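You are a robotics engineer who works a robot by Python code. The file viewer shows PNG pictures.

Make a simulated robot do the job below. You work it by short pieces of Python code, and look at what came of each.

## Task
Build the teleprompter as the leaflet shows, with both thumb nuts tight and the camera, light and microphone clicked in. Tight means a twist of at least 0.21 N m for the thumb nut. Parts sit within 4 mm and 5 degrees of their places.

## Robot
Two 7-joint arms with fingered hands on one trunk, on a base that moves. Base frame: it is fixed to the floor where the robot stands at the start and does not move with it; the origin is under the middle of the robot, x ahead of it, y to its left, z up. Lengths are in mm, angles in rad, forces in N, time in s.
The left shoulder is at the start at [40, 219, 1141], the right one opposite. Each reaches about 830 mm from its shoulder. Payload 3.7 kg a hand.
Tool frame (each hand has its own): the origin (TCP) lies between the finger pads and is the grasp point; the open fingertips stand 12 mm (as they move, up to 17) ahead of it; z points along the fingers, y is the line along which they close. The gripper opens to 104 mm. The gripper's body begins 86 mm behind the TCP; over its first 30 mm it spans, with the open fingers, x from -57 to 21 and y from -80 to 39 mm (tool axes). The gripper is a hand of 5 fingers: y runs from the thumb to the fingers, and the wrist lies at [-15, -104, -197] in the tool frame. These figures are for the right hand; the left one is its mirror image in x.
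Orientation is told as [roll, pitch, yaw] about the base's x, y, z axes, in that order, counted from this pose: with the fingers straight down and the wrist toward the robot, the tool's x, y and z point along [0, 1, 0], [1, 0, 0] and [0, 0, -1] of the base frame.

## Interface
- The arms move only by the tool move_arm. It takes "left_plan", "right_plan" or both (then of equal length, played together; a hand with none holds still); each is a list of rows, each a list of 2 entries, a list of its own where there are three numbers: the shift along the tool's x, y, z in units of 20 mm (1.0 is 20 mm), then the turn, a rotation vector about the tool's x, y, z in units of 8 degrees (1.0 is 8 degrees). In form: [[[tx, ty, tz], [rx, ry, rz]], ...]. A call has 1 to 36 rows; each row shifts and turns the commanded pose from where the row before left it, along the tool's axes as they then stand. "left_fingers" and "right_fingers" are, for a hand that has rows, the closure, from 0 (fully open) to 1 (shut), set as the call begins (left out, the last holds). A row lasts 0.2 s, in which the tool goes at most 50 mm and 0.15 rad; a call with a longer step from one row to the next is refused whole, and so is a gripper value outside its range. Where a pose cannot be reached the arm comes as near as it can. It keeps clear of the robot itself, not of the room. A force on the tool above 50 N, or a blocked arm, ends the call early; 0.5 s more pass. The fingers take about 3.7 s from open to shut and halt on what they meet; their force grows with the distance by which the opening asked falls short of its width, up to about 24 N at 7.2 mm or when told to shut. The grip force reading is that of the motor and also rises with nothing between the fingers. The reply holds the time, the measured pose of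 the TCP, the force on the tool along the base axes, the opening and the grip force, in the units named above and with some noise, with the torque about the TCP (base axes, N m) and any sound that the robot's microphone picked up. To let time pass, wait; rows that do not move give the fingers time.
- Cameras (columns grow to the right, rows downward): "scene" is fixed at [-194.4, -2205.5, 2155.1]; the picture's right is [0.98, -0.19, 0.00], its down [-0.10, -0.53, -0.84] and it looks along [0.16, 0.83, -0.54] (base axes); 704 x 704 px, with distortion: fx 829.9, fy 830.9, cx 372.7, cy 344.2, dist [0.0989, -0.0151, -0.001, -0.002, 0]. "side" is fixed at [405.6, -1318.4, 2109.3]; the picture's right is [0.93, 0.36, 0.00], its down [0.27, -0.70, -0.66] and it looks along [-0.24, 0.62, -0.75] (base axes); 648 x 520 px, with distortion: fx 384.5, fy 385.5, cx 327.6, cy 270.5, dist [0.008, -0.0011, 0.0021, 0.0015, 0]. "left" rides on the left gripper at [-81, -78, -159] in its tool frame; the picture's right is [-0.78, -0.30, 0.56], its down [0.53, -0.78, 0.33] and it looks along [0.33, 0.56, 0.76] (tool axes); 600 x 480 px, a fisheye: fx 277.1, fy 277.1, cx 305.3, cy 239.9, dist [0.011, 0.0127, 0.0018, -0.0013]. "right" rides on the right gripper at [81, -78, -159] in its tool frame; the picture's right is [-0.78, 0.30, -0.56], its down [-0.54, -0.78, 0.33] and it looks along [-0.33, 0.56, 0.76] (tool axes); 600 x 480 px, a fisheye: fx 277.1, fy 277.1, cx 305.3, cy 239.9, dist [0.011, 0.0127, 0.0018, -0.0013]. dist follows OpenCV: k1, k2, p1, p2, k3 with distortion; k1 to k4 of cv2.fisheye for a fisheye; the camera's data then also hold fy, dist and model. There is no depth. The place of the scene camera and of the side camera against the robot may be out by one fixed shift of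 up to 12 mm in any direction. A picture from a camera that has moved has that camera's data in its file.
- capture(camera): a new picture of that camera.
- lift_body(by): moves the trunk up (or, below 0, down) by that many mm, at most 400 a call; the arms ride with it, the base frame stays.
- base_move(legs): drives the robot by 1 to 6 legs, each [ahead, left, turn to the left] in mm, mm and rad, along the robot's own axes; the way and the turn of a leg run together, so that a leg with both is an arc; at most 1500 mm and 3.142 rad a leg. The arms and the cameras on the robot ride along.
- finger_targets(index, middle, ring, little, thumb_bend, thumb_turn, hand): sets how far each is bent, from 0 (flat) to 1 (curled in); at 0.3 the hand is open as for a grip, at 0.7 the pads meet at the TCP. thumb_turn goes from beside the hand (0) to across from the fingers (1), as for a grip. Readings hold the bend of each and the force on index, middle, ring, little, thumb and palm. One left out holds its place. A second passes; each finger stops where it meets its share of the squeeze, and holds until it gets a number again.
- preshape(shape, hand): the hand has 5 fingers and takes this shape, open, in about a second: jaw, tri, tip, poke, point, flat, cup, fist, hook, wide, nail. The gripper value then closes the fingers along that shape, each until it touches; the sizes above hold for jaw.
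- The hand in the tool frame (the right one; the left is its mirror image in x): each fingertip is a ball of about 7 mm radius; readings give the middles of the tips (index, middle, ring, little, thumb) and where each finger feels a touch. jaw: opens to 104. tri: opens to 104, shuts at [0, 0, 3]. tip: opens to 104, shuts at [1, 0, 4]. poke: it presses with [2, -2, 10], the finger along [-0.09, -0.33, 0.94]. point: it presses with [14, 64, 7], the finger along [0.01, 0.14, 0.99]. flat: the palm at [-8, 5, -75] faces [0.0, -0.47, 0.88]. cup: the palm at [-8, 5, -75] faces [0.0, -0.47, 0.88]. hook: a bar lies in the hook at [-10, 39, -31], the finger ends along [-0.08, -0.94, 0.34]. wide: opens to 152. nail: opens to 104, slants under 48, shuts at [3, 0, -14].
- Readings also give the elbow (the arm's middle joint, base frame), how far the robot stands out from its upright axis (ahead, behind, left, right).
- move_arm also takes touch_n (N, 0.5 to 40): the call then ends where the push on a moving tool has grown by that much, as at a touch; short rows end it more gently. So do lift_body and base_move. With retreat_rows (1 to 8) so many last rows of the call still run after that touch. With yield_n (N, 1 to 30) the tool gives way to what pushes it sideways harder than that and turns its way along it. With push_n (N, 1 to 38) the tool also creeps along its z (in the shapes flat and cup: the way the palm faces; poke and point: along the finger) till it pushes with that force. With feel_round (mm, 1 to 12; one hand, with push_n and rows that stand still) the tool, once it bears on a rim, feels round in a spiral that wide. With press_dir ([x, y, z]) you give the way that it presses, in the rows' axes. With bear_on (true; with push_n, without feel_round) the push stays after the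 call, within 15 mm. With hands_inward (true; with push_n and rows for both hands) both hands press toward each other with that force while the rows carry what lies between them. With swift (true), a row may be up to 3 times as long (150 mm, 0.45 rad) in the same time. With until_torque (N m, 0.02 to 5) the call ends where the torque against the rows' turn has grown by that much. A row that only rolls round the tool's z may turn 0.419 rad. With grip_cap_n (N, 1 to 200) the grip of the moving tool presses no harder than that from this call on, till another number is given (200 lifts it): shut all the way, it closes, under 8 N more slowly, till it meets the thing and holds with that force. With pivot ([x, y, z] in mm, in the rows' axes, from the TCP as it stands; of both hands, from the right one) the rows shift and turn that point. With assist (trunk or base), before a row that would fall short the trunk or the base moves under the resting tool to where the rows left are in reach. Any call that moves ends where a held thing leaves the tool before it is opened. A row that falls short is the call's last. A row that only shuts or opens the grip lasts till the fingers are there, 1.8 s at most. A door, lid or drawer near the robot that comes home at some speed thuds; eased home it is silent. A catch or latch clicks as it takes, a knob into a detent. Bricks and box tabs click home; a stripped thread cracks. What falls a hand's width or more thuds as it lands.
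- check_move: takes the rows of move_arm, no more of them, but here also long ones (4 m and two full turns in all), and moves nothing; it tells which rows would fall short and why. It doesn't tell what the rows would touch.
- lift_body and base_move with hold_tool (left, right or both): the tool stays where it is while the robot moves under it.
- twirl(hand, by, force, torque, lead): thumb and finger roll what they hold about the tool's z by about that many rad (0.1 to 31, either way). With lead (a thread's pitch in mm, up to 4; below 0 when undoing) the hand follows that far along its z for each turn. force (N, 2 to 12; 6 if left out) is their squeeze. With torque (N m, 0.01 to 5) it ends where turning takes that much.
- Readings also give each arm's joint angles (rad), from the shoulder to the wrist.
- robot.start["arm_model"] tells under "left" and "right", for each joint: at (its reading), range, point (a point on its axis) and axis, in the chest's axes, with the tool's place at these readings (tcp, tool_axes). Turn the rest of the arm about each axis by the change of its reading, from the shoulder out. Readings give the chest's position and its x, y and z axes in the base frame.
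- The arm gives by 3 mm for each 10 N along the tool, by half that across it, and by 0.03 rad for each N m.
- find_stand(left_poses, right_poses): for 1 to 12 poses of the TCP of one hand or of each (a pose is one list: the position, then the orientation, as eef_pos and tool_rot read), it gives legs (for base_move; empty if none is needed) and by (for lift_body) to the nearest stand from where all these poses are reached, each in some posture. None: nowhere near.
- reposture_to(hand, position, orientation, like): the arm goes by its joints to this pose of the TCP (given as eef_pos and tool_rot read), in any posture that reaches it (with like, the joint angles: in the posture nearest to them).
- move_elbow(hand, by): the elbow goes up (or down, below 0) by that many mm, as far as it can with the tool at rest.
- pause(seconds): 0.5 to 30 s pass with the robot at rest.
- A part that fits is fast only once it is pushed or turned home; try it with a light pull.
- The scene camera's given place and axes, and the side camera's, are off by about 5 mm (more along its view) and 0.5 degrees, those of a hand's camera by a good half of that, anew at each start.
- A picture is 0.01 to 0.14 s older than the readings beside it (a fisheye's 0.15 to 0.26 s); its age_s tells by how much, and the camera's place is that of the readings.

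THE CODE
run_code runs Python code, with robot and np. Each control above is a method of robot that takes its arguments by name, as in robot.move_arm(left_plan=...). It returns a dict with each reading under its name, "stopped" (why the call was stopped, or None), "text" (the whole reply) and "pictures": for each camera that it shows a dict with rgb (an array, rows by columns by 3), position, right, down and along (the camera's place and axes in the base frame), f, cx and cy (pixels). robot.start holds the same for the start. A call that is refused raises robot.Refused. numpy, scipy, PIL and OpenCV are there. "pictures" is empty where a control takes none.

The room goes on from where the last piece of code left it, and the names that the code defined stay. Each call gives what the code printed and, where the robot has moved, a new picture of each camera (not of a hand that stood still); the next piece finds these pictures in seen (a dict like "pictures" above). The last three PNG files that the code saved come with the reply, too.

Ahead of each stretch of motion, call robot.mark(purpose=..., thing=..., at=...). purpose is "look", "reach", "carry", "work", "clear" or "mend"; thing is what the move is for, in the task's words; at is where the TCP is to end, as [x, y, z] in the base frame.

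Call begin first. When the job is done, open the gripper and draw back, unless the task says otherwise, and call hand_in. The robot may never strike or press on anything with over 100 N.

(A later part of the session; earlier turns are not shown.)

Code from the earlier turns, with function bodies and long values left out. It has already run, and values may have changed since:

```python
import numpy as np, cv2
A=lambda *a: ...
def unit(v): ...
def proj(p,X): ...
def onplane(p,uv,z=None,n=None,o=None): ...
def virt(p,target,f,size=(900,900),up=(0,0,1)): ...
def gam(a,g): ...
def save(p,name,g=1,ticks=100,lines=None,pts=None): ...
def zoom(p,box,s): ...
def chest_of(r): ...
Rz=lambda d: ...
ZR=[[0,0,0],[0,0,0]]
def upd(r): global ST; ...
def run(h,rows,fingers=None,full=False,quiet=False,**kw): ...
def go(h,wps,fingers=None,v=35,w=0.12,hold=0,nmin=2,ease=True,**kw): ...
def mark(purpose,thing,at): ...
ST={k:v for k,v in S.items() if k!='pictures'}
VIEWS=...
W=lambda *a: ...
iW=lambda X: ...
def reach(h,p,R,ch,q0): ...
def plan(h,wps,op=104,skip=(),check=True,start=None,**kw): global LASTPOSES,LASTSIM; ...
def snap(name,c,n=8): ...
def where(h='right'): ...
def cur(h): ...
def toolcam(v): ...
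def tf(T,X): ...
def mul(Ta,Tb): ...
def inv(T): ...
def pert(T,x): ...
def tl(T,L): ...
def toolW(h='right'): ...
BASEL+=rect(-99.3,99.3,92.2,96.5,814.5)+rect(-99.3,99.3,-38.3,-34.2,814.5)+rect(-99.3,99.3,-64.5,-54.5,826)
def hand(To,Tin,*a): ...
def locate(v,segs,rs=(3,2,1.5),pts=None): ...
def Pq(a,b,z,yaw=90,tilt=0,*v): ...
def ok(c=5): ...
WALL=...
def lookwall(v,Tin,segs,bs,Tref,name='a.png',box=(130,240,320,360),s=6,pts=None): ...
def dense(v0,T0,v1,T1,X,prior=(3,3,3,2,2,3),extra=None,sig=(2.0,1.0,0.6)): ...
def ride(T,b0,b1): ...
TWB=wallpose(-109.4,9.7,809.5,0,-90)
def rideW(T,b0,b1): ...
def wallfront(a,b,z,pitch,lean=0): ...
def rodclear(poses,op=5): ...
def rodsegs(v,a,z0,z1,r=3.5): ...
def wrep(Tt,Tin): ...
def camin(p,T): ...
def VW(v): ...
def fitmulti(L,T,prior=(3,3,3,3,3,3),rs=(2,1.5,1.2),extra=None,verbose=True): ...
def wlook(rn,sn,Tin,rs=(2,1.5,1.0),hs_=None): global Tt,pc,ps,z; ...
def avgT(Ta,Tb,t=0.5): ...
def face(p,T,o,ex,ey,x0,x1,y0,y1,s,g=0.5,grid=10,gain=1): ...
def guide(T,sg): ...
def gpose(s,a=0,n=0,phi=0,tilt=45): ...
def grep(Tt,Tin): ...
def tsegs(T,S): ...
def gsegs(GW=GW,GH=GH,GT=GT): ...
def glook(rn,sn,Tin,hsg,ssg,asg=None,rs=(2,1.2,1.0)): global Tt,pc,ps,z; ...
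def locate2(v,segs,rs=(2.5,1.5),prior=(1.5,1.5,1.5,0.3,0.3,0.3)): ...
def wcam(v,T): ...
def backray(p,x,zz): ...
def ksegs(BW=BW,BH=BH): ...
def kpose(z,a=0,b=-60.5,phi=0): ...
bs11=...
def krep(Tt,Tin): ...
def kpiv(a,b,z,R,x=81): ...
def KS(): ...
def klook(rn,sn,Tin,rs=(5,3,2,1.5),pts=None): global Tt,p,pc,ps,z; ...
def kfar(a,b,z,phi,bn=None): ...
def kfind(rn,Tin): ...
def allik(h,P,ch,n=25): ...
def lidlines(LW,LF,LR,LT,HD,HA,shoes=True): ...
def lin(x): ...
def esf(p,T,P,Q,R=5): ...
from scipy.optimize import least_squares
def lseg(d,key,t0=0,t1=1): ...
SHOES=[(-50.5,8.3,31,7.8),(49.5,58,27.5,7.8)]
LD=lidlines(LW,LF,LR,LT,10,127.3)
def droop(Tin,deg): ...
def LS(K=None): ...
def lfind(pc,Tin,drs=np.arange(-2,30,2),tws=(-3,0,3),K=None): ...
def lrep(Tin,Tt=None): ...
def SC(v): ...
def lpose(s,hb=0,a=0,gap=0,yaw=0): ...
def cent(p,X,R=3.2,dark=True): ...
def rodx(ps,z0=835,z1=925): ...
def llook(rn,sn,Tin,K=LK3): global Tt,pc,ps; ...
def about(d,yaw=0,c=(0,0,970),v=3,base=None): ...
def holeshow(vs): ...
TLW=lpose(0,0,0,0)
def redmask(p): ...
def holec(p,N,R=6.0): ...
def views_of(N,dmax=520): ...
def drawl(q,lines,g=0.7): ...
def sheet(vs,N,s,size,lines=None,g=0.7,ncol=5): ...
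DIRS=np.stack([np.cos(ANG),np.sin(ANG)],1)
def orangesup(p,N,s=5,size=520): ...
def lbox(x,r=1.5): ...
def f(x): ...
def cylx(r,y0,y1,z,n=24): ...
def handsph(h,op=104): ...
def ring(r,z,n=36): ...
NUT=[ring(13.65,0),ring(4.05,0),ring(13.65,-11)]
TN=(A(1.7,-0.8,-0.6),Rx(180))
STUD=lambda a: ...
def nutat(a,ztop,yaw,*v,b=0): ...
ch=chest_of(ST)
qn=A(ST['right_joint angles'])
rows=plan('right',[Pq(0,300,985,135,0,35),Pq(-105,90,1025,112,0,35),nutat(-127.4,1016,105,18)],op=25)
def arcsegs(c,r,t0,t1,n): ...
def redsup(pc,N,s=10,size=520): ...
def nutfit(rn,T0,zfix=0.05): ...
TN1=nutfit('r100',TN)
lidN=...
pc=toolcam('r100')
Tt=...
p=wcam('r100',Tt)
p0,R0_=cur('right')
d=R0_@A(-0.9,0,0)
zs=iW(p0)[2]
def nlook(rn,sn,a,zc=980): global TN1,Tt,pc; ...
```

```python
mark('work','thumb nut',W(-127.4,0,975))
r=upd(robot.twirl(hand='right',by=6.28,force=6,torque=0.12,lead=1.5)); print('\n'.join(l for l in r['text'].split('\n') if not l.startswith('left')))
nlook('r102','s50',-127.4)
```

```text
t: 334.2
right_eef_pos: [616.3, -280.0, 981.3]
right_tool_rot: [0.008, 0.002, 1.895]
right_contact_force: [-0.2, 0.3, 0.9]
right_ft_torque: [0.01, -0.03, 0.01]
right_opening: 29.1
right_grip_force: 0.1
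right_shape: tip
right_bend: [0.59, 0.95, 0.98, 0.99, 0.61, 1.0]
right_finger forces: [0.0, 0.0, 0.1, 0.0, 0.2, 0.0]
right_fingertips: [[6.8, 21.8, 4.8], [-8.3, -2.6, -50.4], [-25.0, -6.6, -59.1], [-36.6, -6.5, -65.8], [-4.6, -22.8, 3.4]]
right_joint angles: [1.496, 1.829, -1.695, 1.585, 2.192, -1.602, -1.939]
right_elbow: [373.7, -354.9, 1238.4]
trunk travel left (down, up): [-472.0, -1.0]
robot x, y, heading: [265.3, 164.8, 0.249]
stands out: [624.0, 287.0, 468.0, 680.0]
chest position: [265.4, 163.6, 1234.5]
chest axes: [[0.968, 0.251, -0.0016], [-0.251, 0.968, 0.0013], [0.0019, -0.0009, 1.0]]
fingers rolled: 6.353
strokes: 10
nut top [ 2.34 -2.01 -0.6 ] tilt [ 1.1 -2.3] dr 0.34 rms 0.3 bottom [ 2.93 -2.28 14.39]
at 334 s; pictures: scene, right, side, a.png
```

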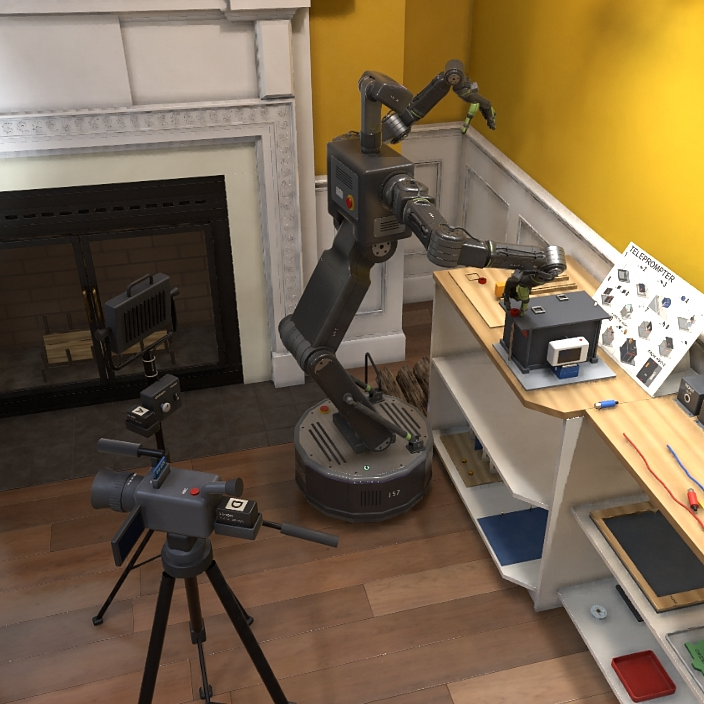

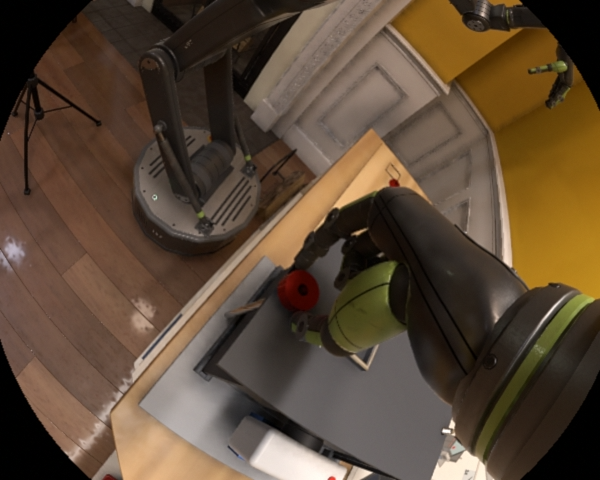

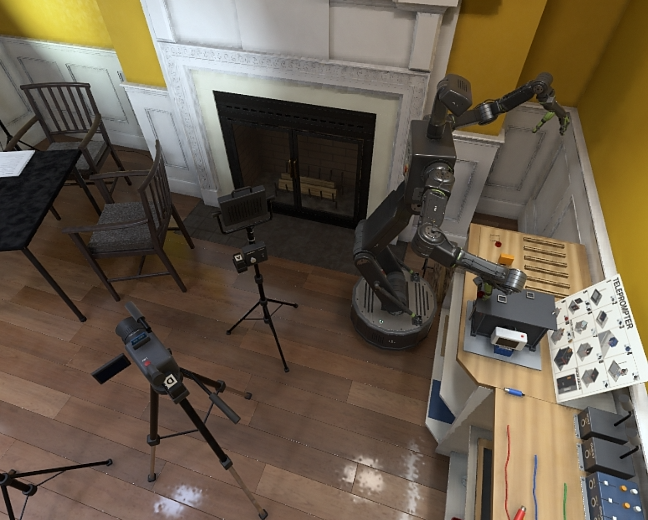

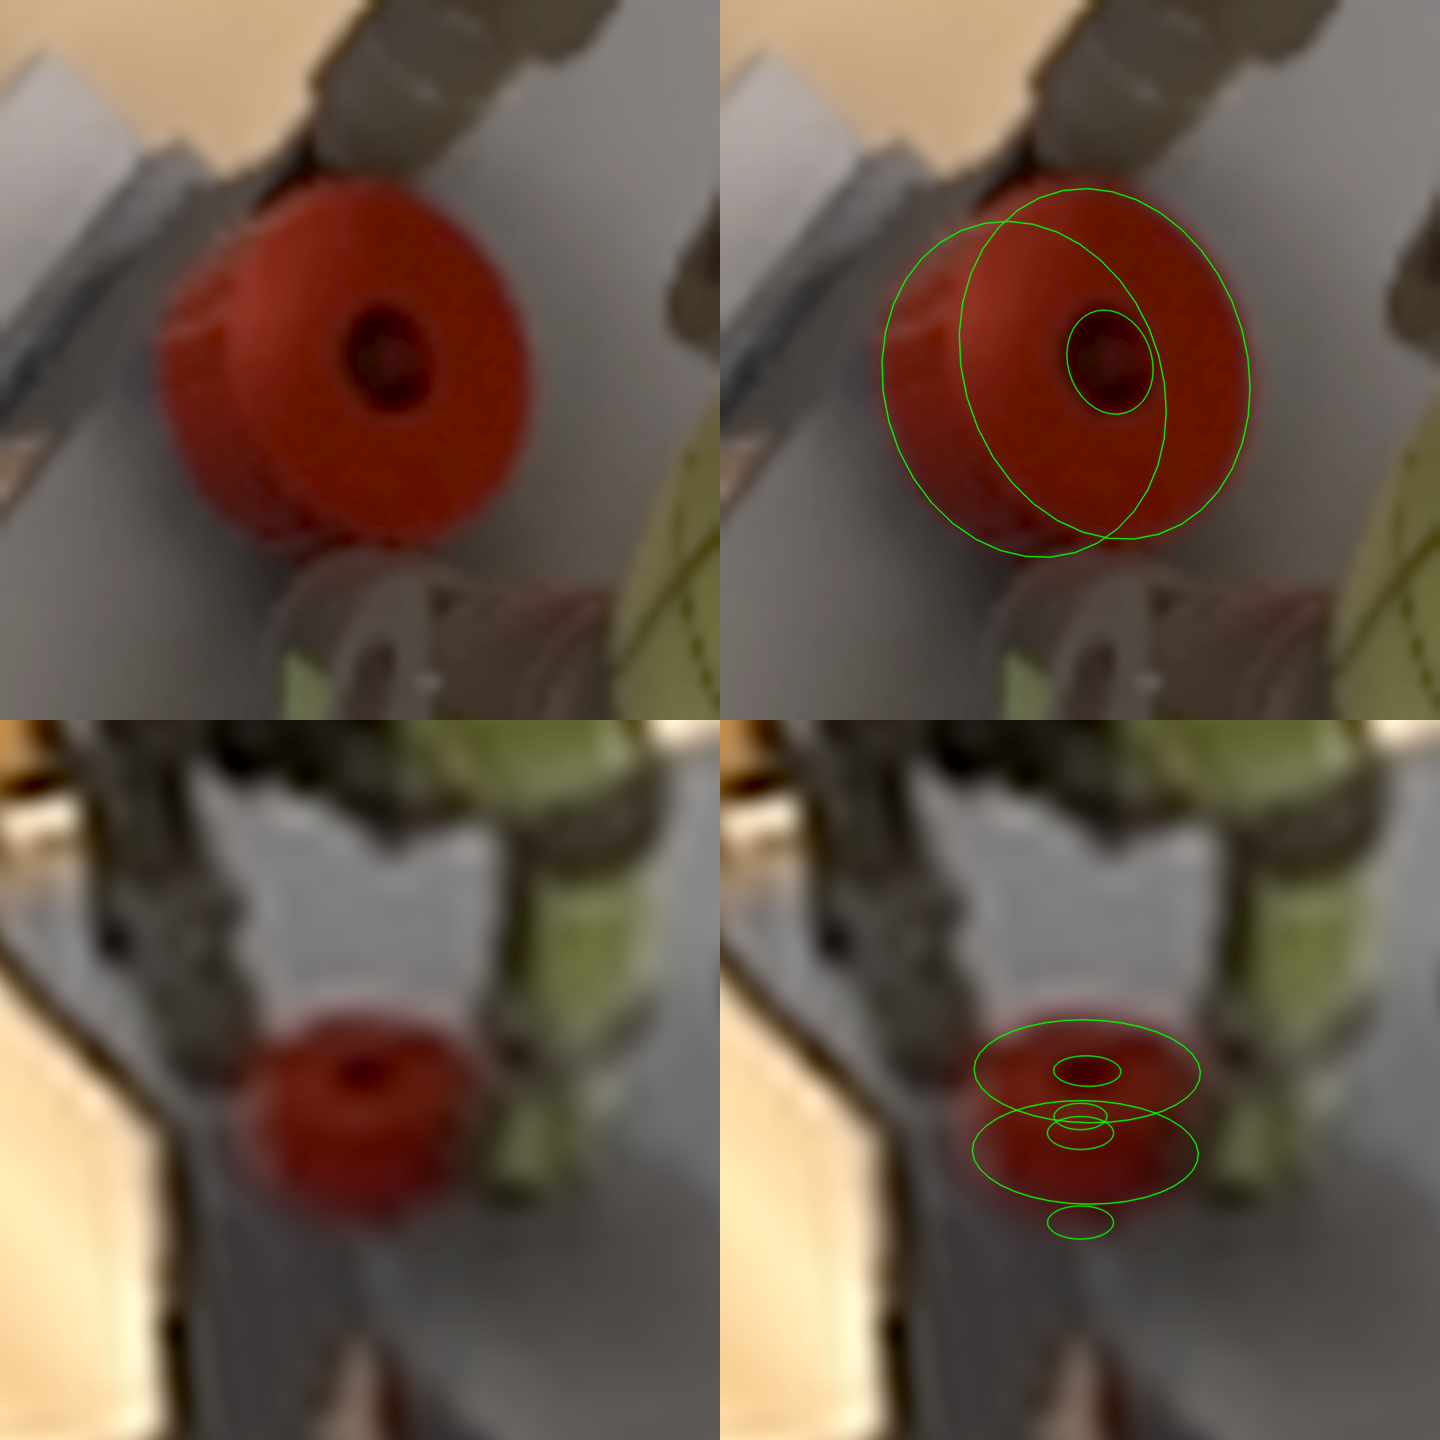

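```python
def tw(**k):
    r=upd(robot.twirl(hand='right',**k)); print('\n'.join(l for l in r['text'].split('\n') if not l.startswith(('left','chest','stands','robot x','trunk','right_elbow','right_shape','right_bend')))); print('stopped:',r['stopped']); return r
r=tw(by=25,force=10,torque=0.27,lead=1.7)
nlook('r103','s51',-127.4)
```

```text
t: 406.3
right_eef_pos: [622.5, -290.0, 973.7]
right_tool_rot: [-0.004, -0.014, 0.671]
right_contact_force: [-1.0, -0.7, 3.5]
right_mean force: [-0.06, -2.07, 2.44]
right_ft_torque: [0.09, -0.05, 0.02]
right_opening: 51.5
right_grip_force: 0.1
right_finger forces: [3.4, 0.1, 0.1, 0.0, 0.1, 0.1]
right_fingertips: [[0.1, 33.7, 4.1], [-9.4, -4.8, -46.8], [-25.3, -6.4, -56.0], [-36.2, -9.2, -62.7], [0.2, -33.7, 3.6]]
right_touch: [[2.9, 35.9, 12.1], -, -, -, -]
right_joint angles: [1.183, 2.162, -1.639, 1.908, 2.299, -0.705, -1.11]
fingers rolled: 18.85
strokes: 23
stopped: None
nut top [11.59 -0.73 -0.6 ] tilt [-1.9  8.6] dr 0.58 rms 0.17 bottom [ 9.34 -0.24 14.22]
at 406 s; pictures: scene, right, left, side, a.png
```

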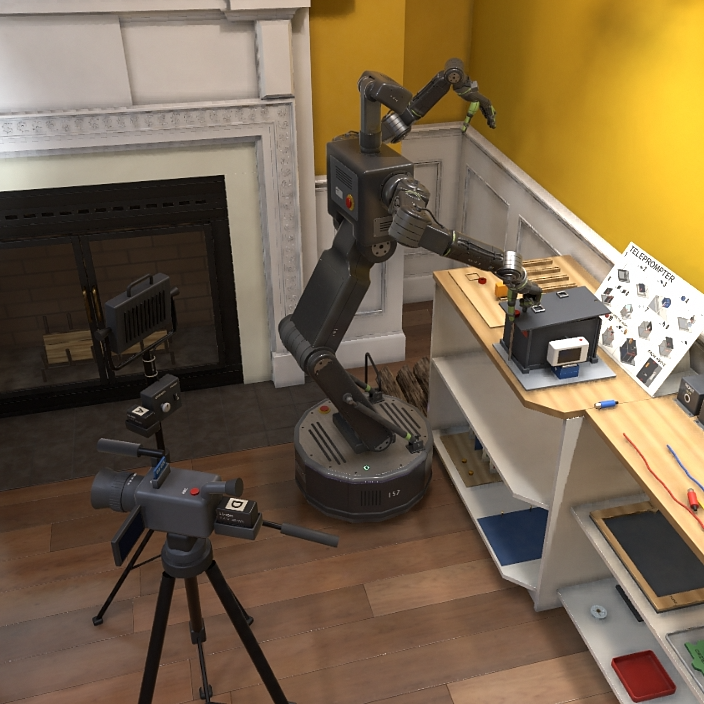

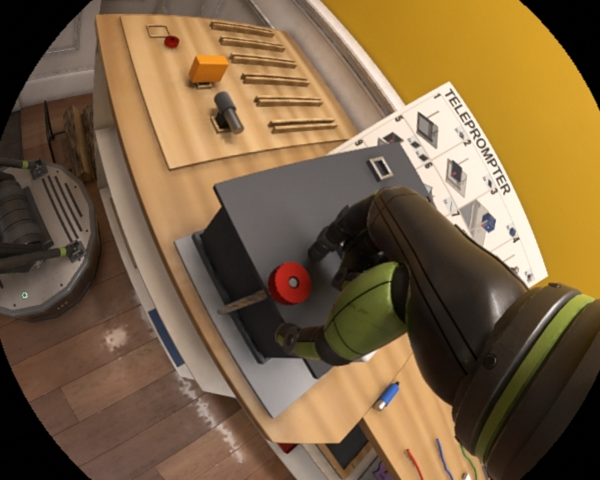

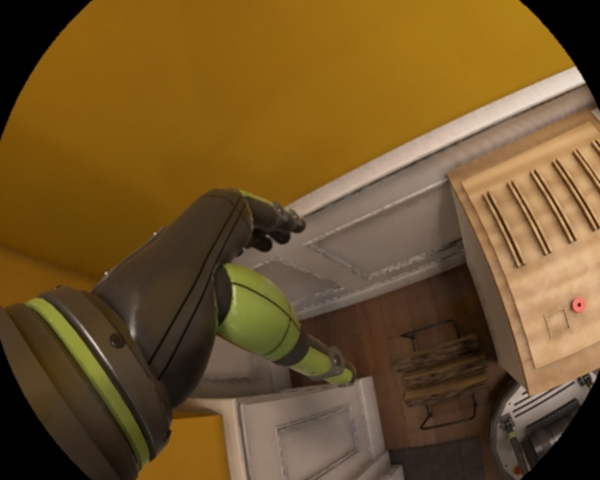

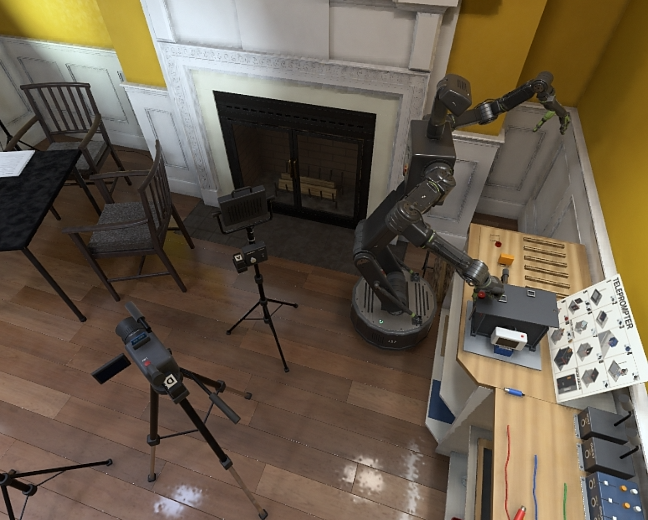

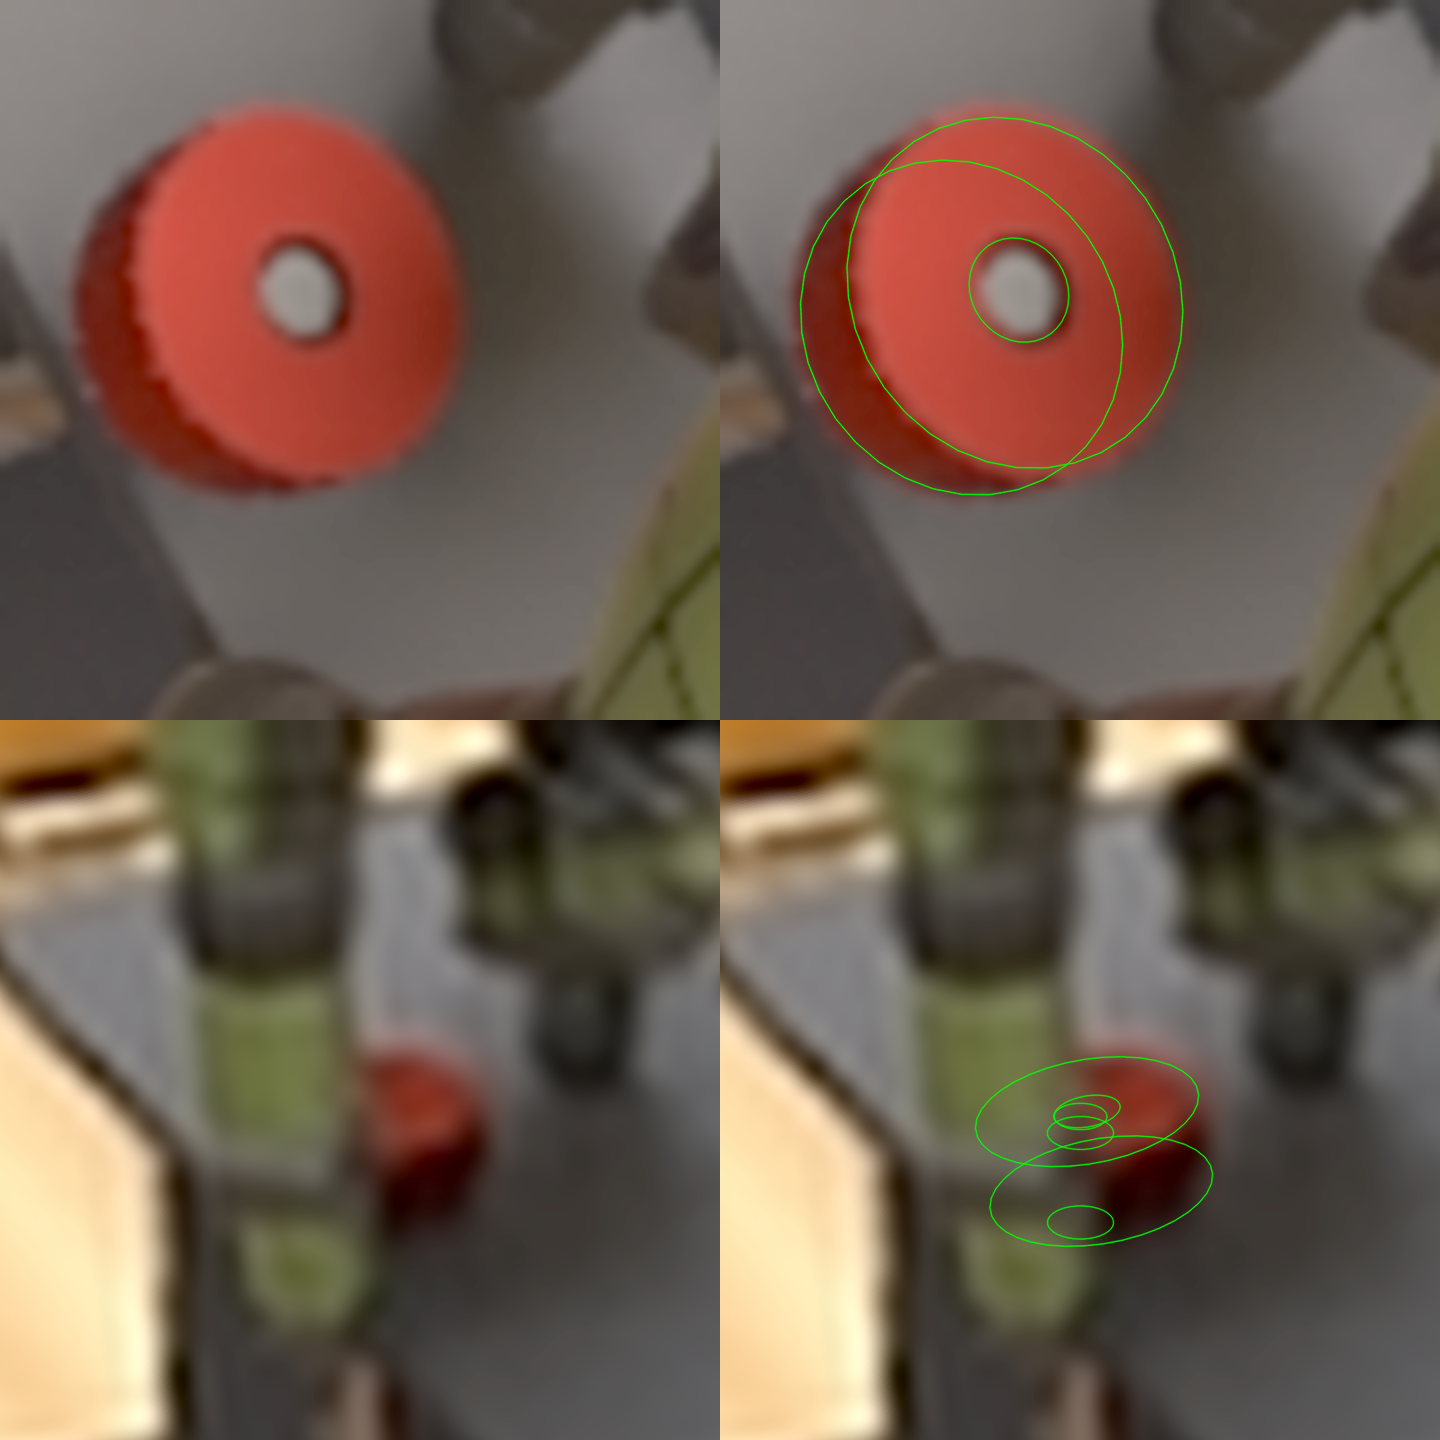

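```python
print({k:v for k,v in r.items() if not k.startswith(('left','right','pictures','text'))}); print(r['text'][-300:])
print(where(), iW(A(ST['right_eef_pos'])))
a0=virt(VW('s47'),A(0,-20,900),5500,(900,760))['rgb'].astype(float); a1=virt(VW('s51'),A(0,-20,900),5500,(900,760))['rgb'].astype(float)
save(np.hstack([gam(a1,0.7),np.clip(128+2*(a1-a0),0,255).astype(np.uint8)]),'b.png',ticks=0)
p=VW('r103'); save(drawl(zoom(p,(150,120,460,440),4),tl(TLW,LD)+STUD(-127.4)+BASEL[:1]+tl(TWB,WALL),0.55),'c.png',ticks=0)
```

```text
{'stopped': None, 't': 406.3, 'trunk travel left (down, up)': [-472.0, -1.0], 'robot x, y, heading': [265.3, 164.9, 0.249], 'stands out': [624.0, 288.0, 466.0, 646.0], 'chest position': [262.8, 164.3, 1235.0], 'chest axes': [[0.968, 0.2509, -0.0007], [-0.2509, 0.968, 0.0009], [0.0009, -0.0007, 1.0]], 'fingers rolled': 18.85, 'strokes': 23}
, 1292.7]
trunk travel left (down, up): [-472.0, -1.0]
robot x, y, heading: [265.3, 164.9, 0.249]
stands out: [624.0, 288.0, 466.0, 646.0]
chest position: [262.8, 164.3, 1235.0]
chest axes: [[0.968, 0.2509, -0.0007], [-0.2509, 0.968, 0.0009], [0.0009, -0.0007, 1.0]]
fingers rolled: 18.85
strokes: 23
(array([-119. ,   -8.6,  974.6]), array([-0.22, -0.67, 35.01])) [-118.829   -8.465  973.7  ]
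at 406 s; pictures: b.png, c.png
```

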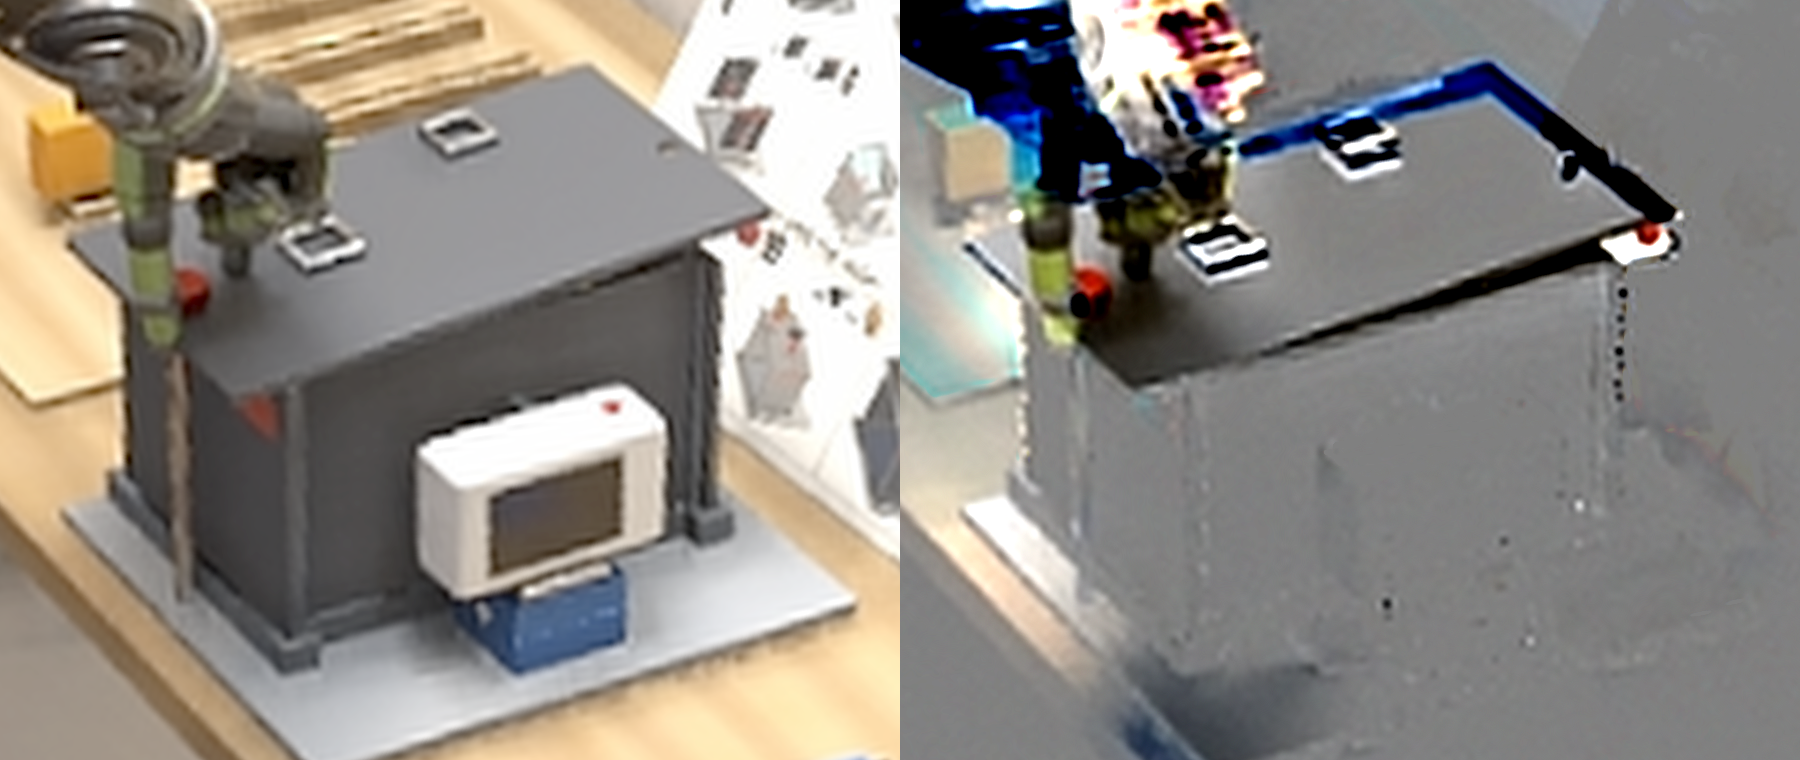

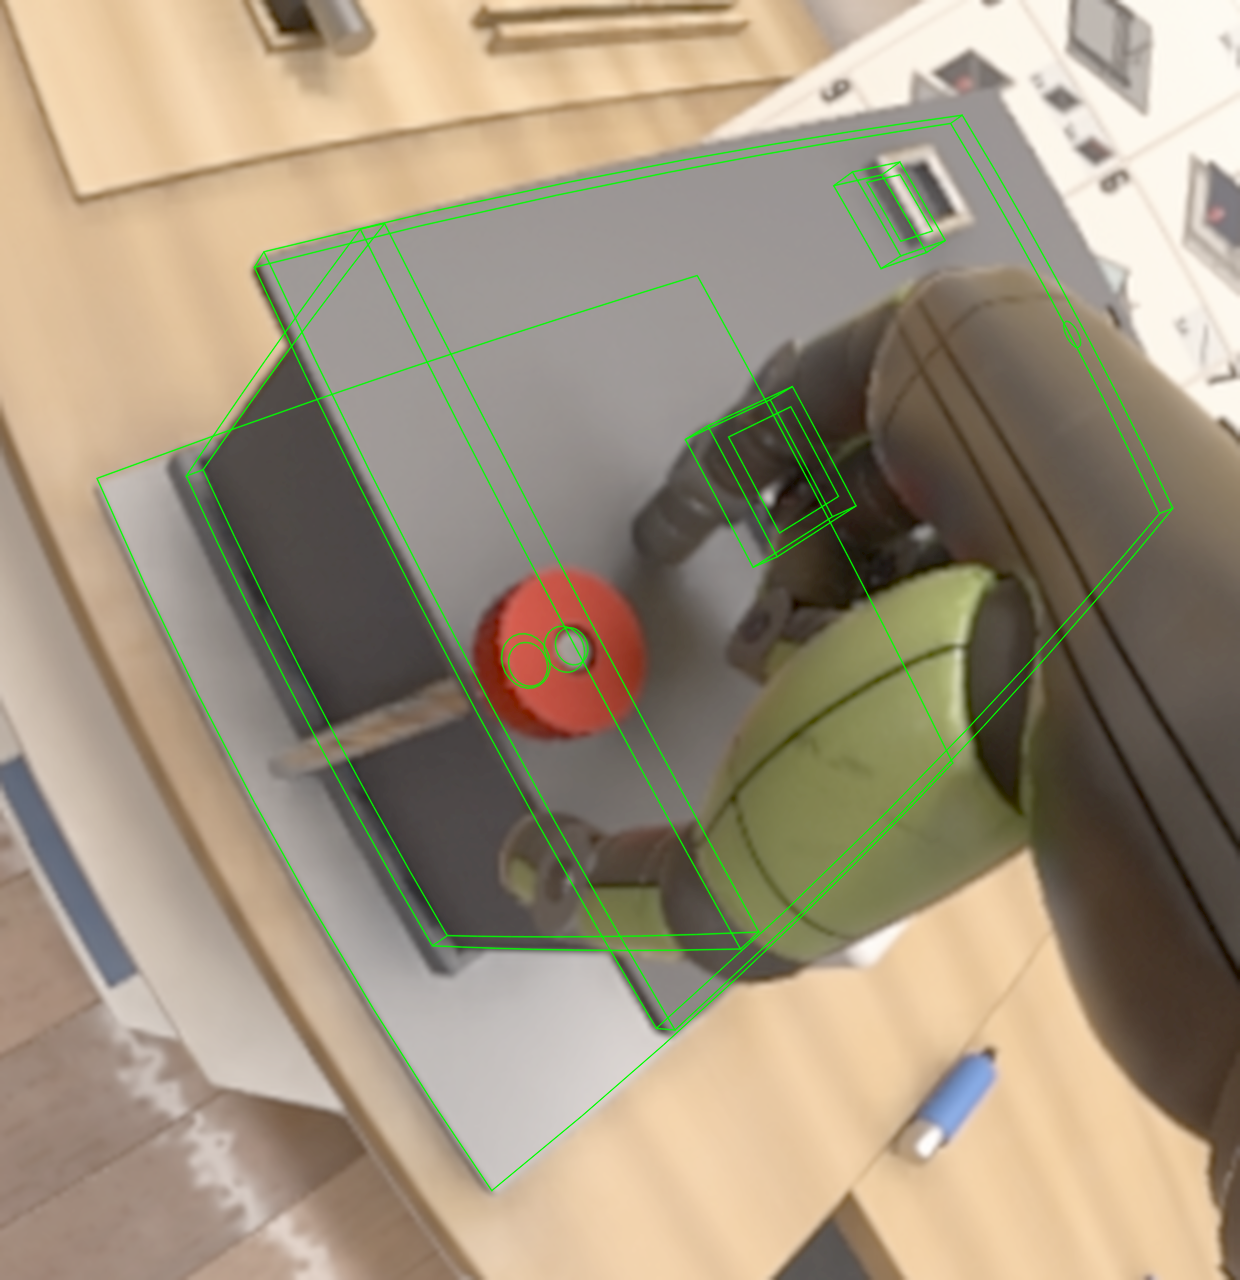

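```python
def shoes(v,z0=(0,0)):
    """height of the two shoes over their place on a flat lid, from the scene picture (against s47)"""
    out=[]
    for (x,b,w,h),zz in zip(SHOES,z0):
        c=A(x,b+0.7,968); ref=virt(VW('s47'),c,12000,(260,200))['rgb'].astype(np.float32).mean(2); im=virt(VW(v),c,12000,(320,420))['rgb'].astype(np.float32).mean(2)
        m=cv2.matchTemplate(im,ref[40:160,30:230],cv2.TM_CCOEFF_NORMED); _,sc,_,l=cv2.minMaxLoc(m); k=12000/np.linalg.norm(VW(v)['position']-c)
        out.append((round((l[0]-60)/k,1),round(-(l[1]-150)/k/0.87,1),round(sc,2)))
    return out
print(shoes('s50'),shoes('s51'))
mark('mend','thumb nut',W(-127.4,0,975.5))
p0,R0_=cur('right'); X=onplane(toolcam('r103'),A(260+302/9-.45,250+292/9-.45),-1.0); print(X)
tg=iW(p0+R0_@A(X[0]-0.9,X[1]+0.5,0)); print(tg)
r=go('right',[Pq(tg[0]+5,tg[1]-6,977,35,0,3),Pq(tg[0],tg[1],976,35,0,3)],fingers=0.66,hold=2)
nlook('r104','s52',-127.4); print(shoes('s52'))
```

```text
[(np.float64(0.0), np.float64(0.0), 0.99), (np.float64(0.0), np.float64(0.0), 1.0)] [(np.float64(-1.0), np.float64(3.3), 0.81), (np.float64(-1.5), np.float64(10.2), 0.69)]
[11.46  -0.991 -1.   ]
[-125.469   -0.194  974.553]
t 408.7 stopped: None
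  right pos [ 614.8 -280.7  976. ] rot [ 0.004 -0.001  0.673] F [0.2 0.2 0.9] T [ 0.01 -0.01  0.01] open 37.2 grip 0.0 ff [0.1 0.  0.  0.  0.  0. ]
     q [ 1.162  2.182 -1.625  1.953  2.283 -0.693 -1.077] margin 0.38 chest [ 264.7  163.4 1234.4]
  > left_mean force: [-0.01, 0.22, 0.28]
  > right_mean force: [-0.13, -0.05, 0.12]
  > right joints allow a turn about the tool's z of: [0.524, -2.793]
nut top [ 3.59 -3.52 -0.6 ] tilt [-7.6 16.1] dr 0.3 rms 0.28 bottom [-0.57 -1.57 13.68]
[(np.float64(-1.2), np.float64(4.7), 0.87), (np.float64(-12.5), np.float64(25.5), 0.74)]
at 409 s; pictures: scene, right, side, a.png
```

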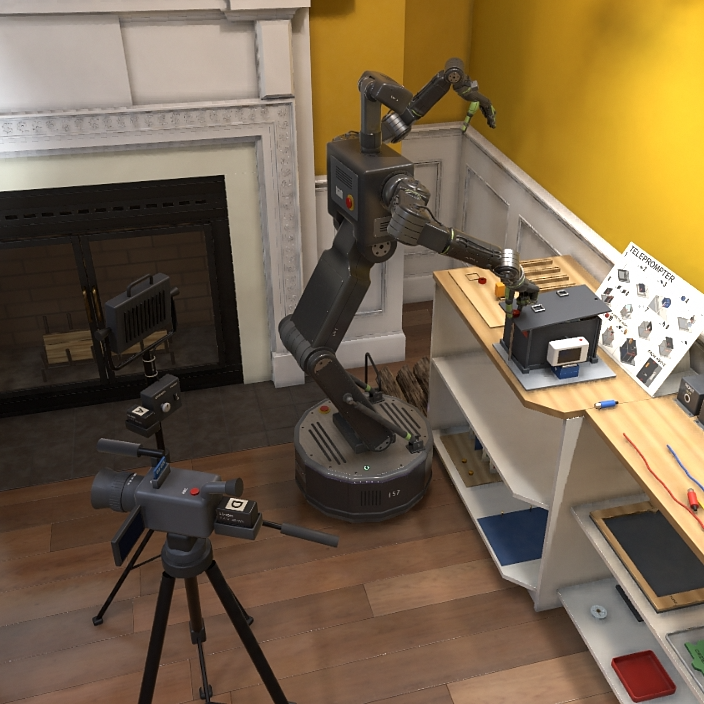

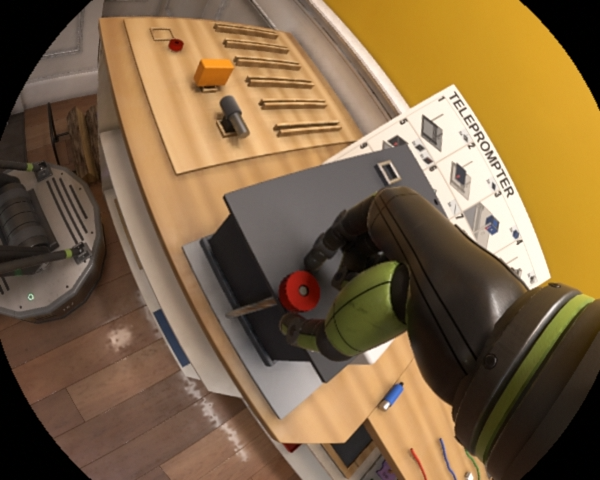

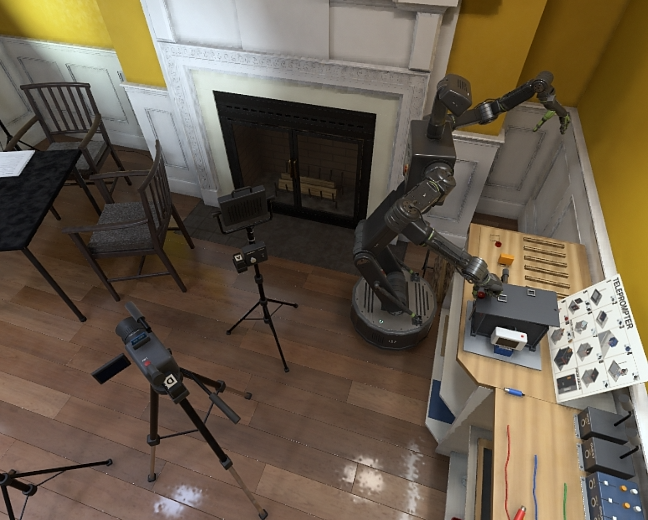

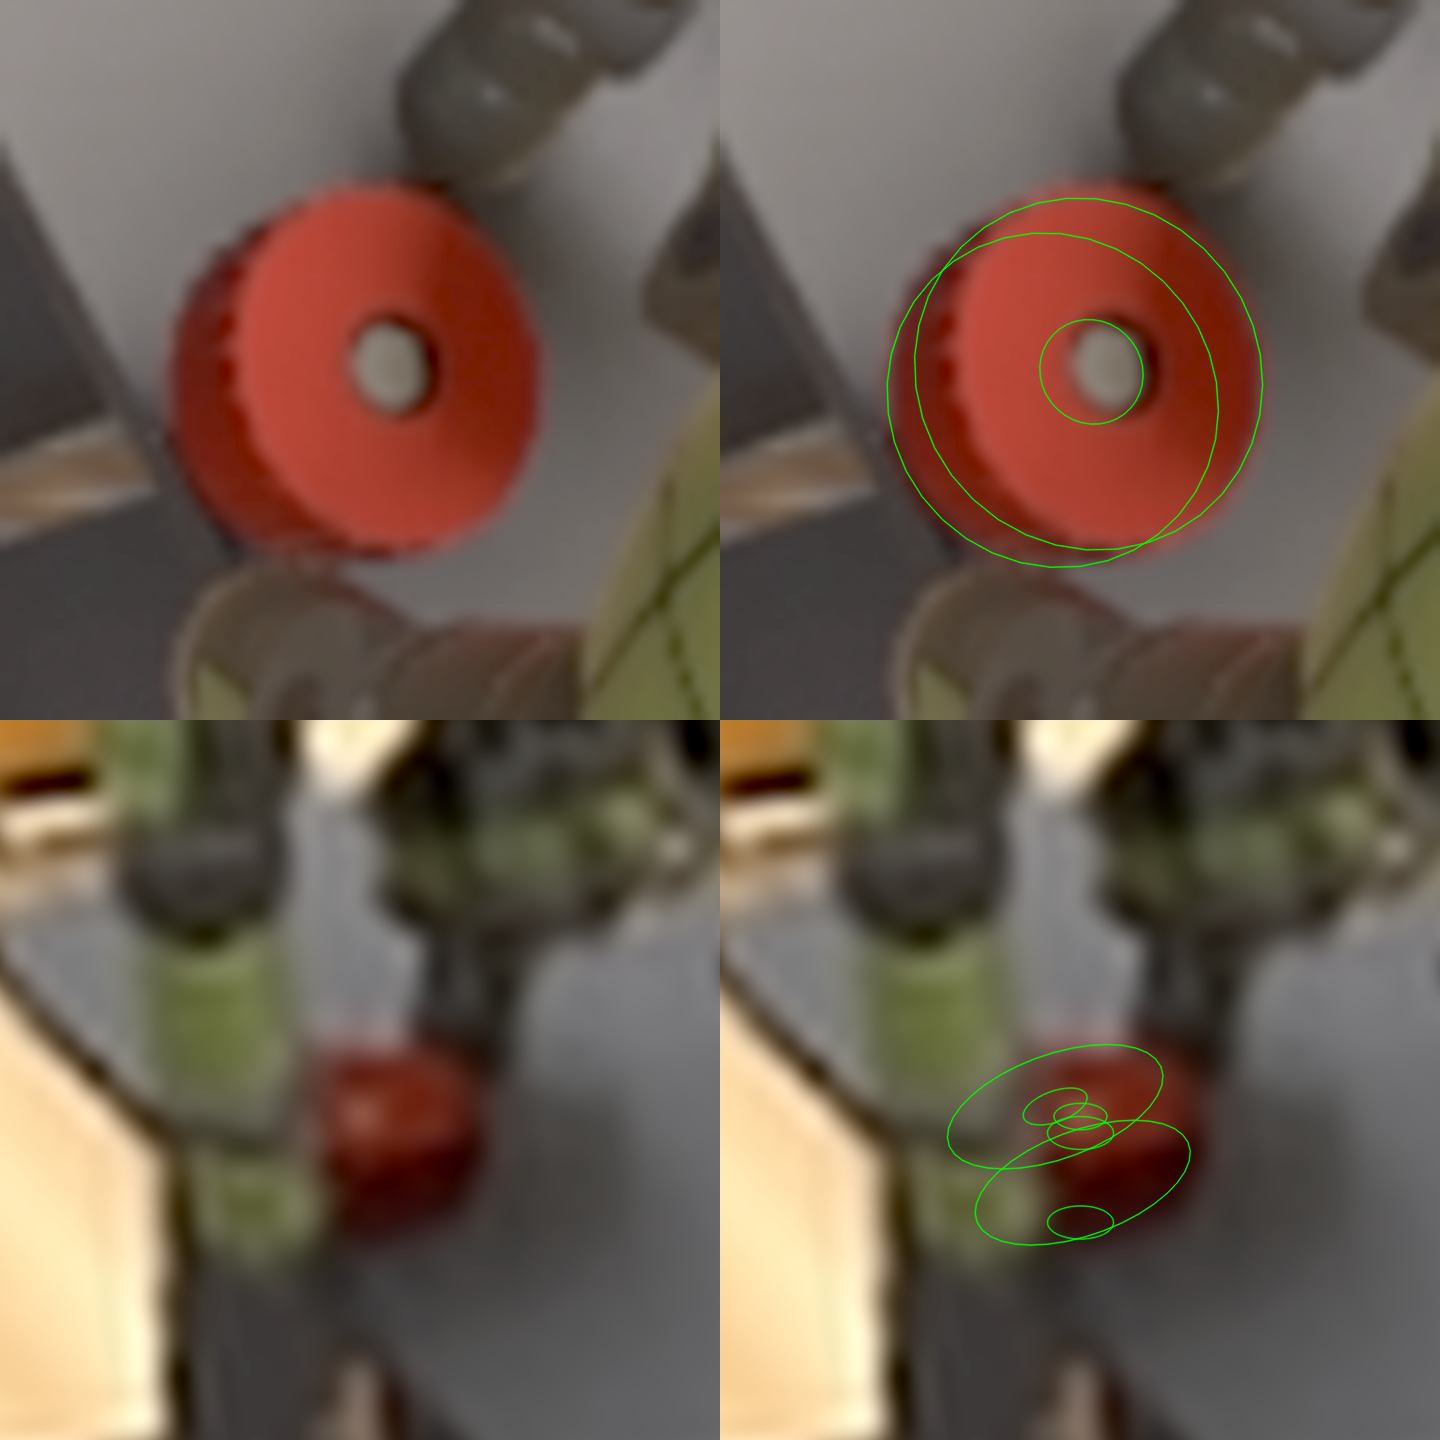

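```python
def lidview(v): return gam(virt(VW(v),A(10,-10,950),7000,(1050,560))['rgb'],0.7)
save(np.vstack([lidview('s51'),lidview('s52')]),'a.png',ticks=0)
save(holeshow(('s39','s47','s51','s52'))[:360],'b.png',ticks=0)
print(onplane(toolcam('r104'),A(260+392/9-.45,250+367/9-.45),1.0))
```

```text
[ 1.205 -1.53   1.   ]
at 409 s; pictures: a.png, b.png
```

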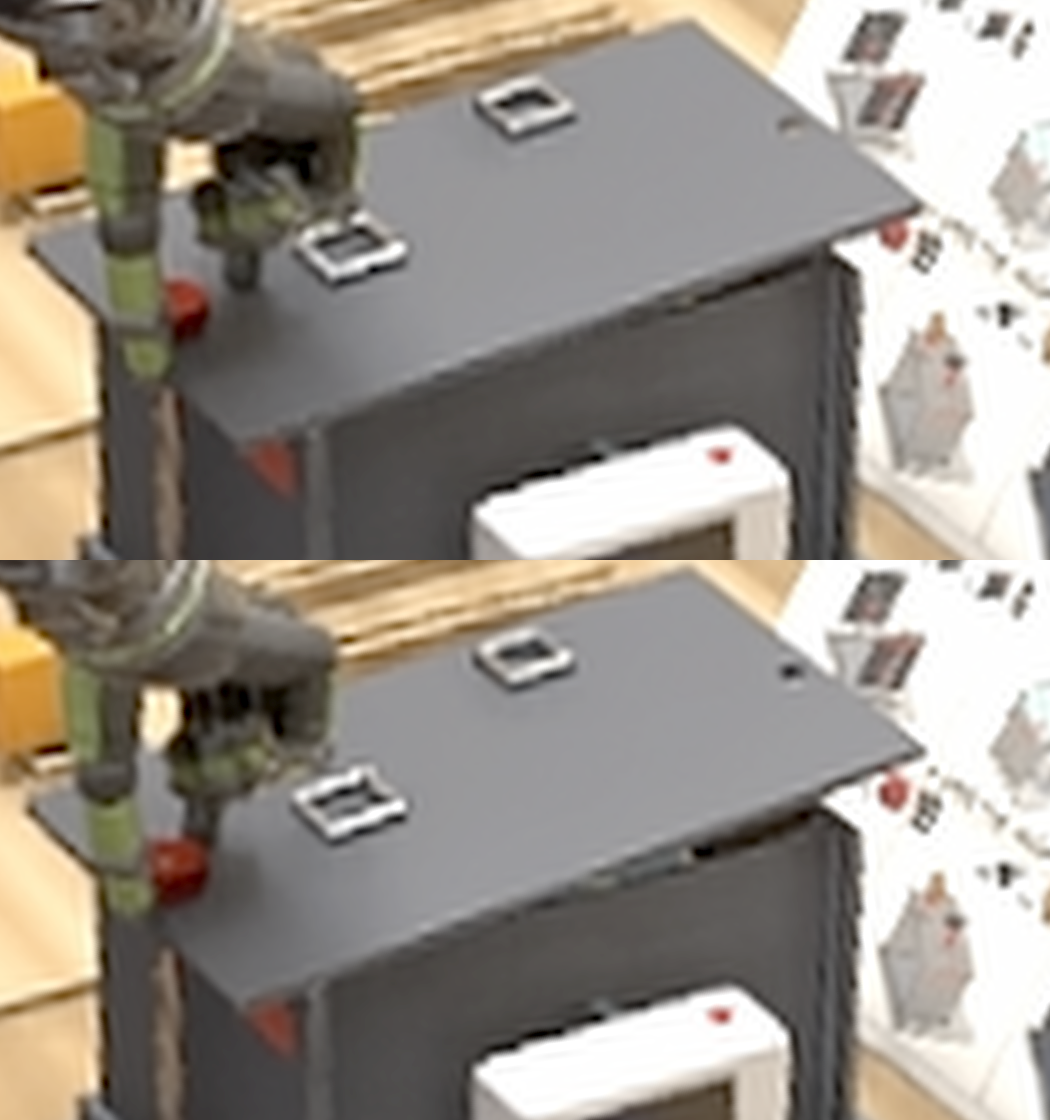

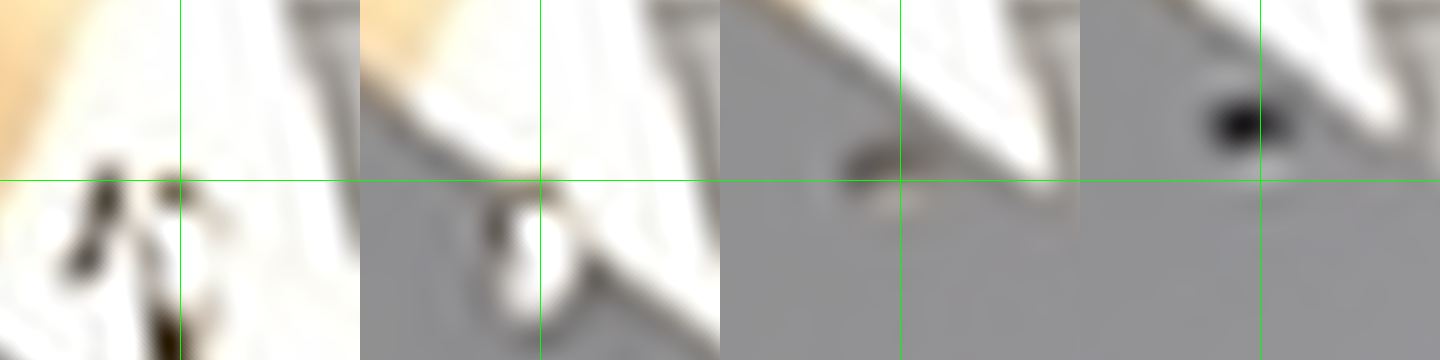

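```python
r=tw(by=-1.9,force=7)
snap('s53','scene'); snap('r105','right')
save(np.vstack([lidview('s52'),lidview('s53')]),'a.png',ticks=0)
save(holeshow(('s39','s47','s52','s53'))[:360],'b.png',ticks=0); print(shoes('s53'))
```

```text
t: 416.4
right_eef_pos: [615.0, -281.2, 975.6]
right_tool_rot: [0.004, -0.001, 0.673]
right_contact_force: [-1.1, 0.2, 0.3]
right_mean force: [-0.16, -0.06, 0.09]
right_ft_torque: [0.0, 0.02, 0.0]
right_opening: 26.4
right_grip_force: 0.0
right_finger forces: [0.1, 0.0, 0.0, 0.0, 0.1, 0.0]
right_fingertips: [[9.5, 18.5, 3.6], [-7.6, -3.3, -51.1], [-25.0, -5.7, -59.6], [-37.4, -6.8, -65.5], [-10.0, -20.9, 2.8]]
right_joint angles: [1.164, 2.18, -1.627, 1.95, 2.283, -0.693, -1.077]
fingers rolled: -1.134
strokes: 2
stopped: it turns too hard, or the strokes slip, at about 0.12 N m
stopped: it turns too hard, or the strokes slip, at about 0.12 N m
[(np.float64(-1.0), np.float64(3.3), 0.94), (np.float64(-1.5), np.float64(9.2), 0.68)]
at 416 s; pictures: scene, right, side, a.png, b.png
```

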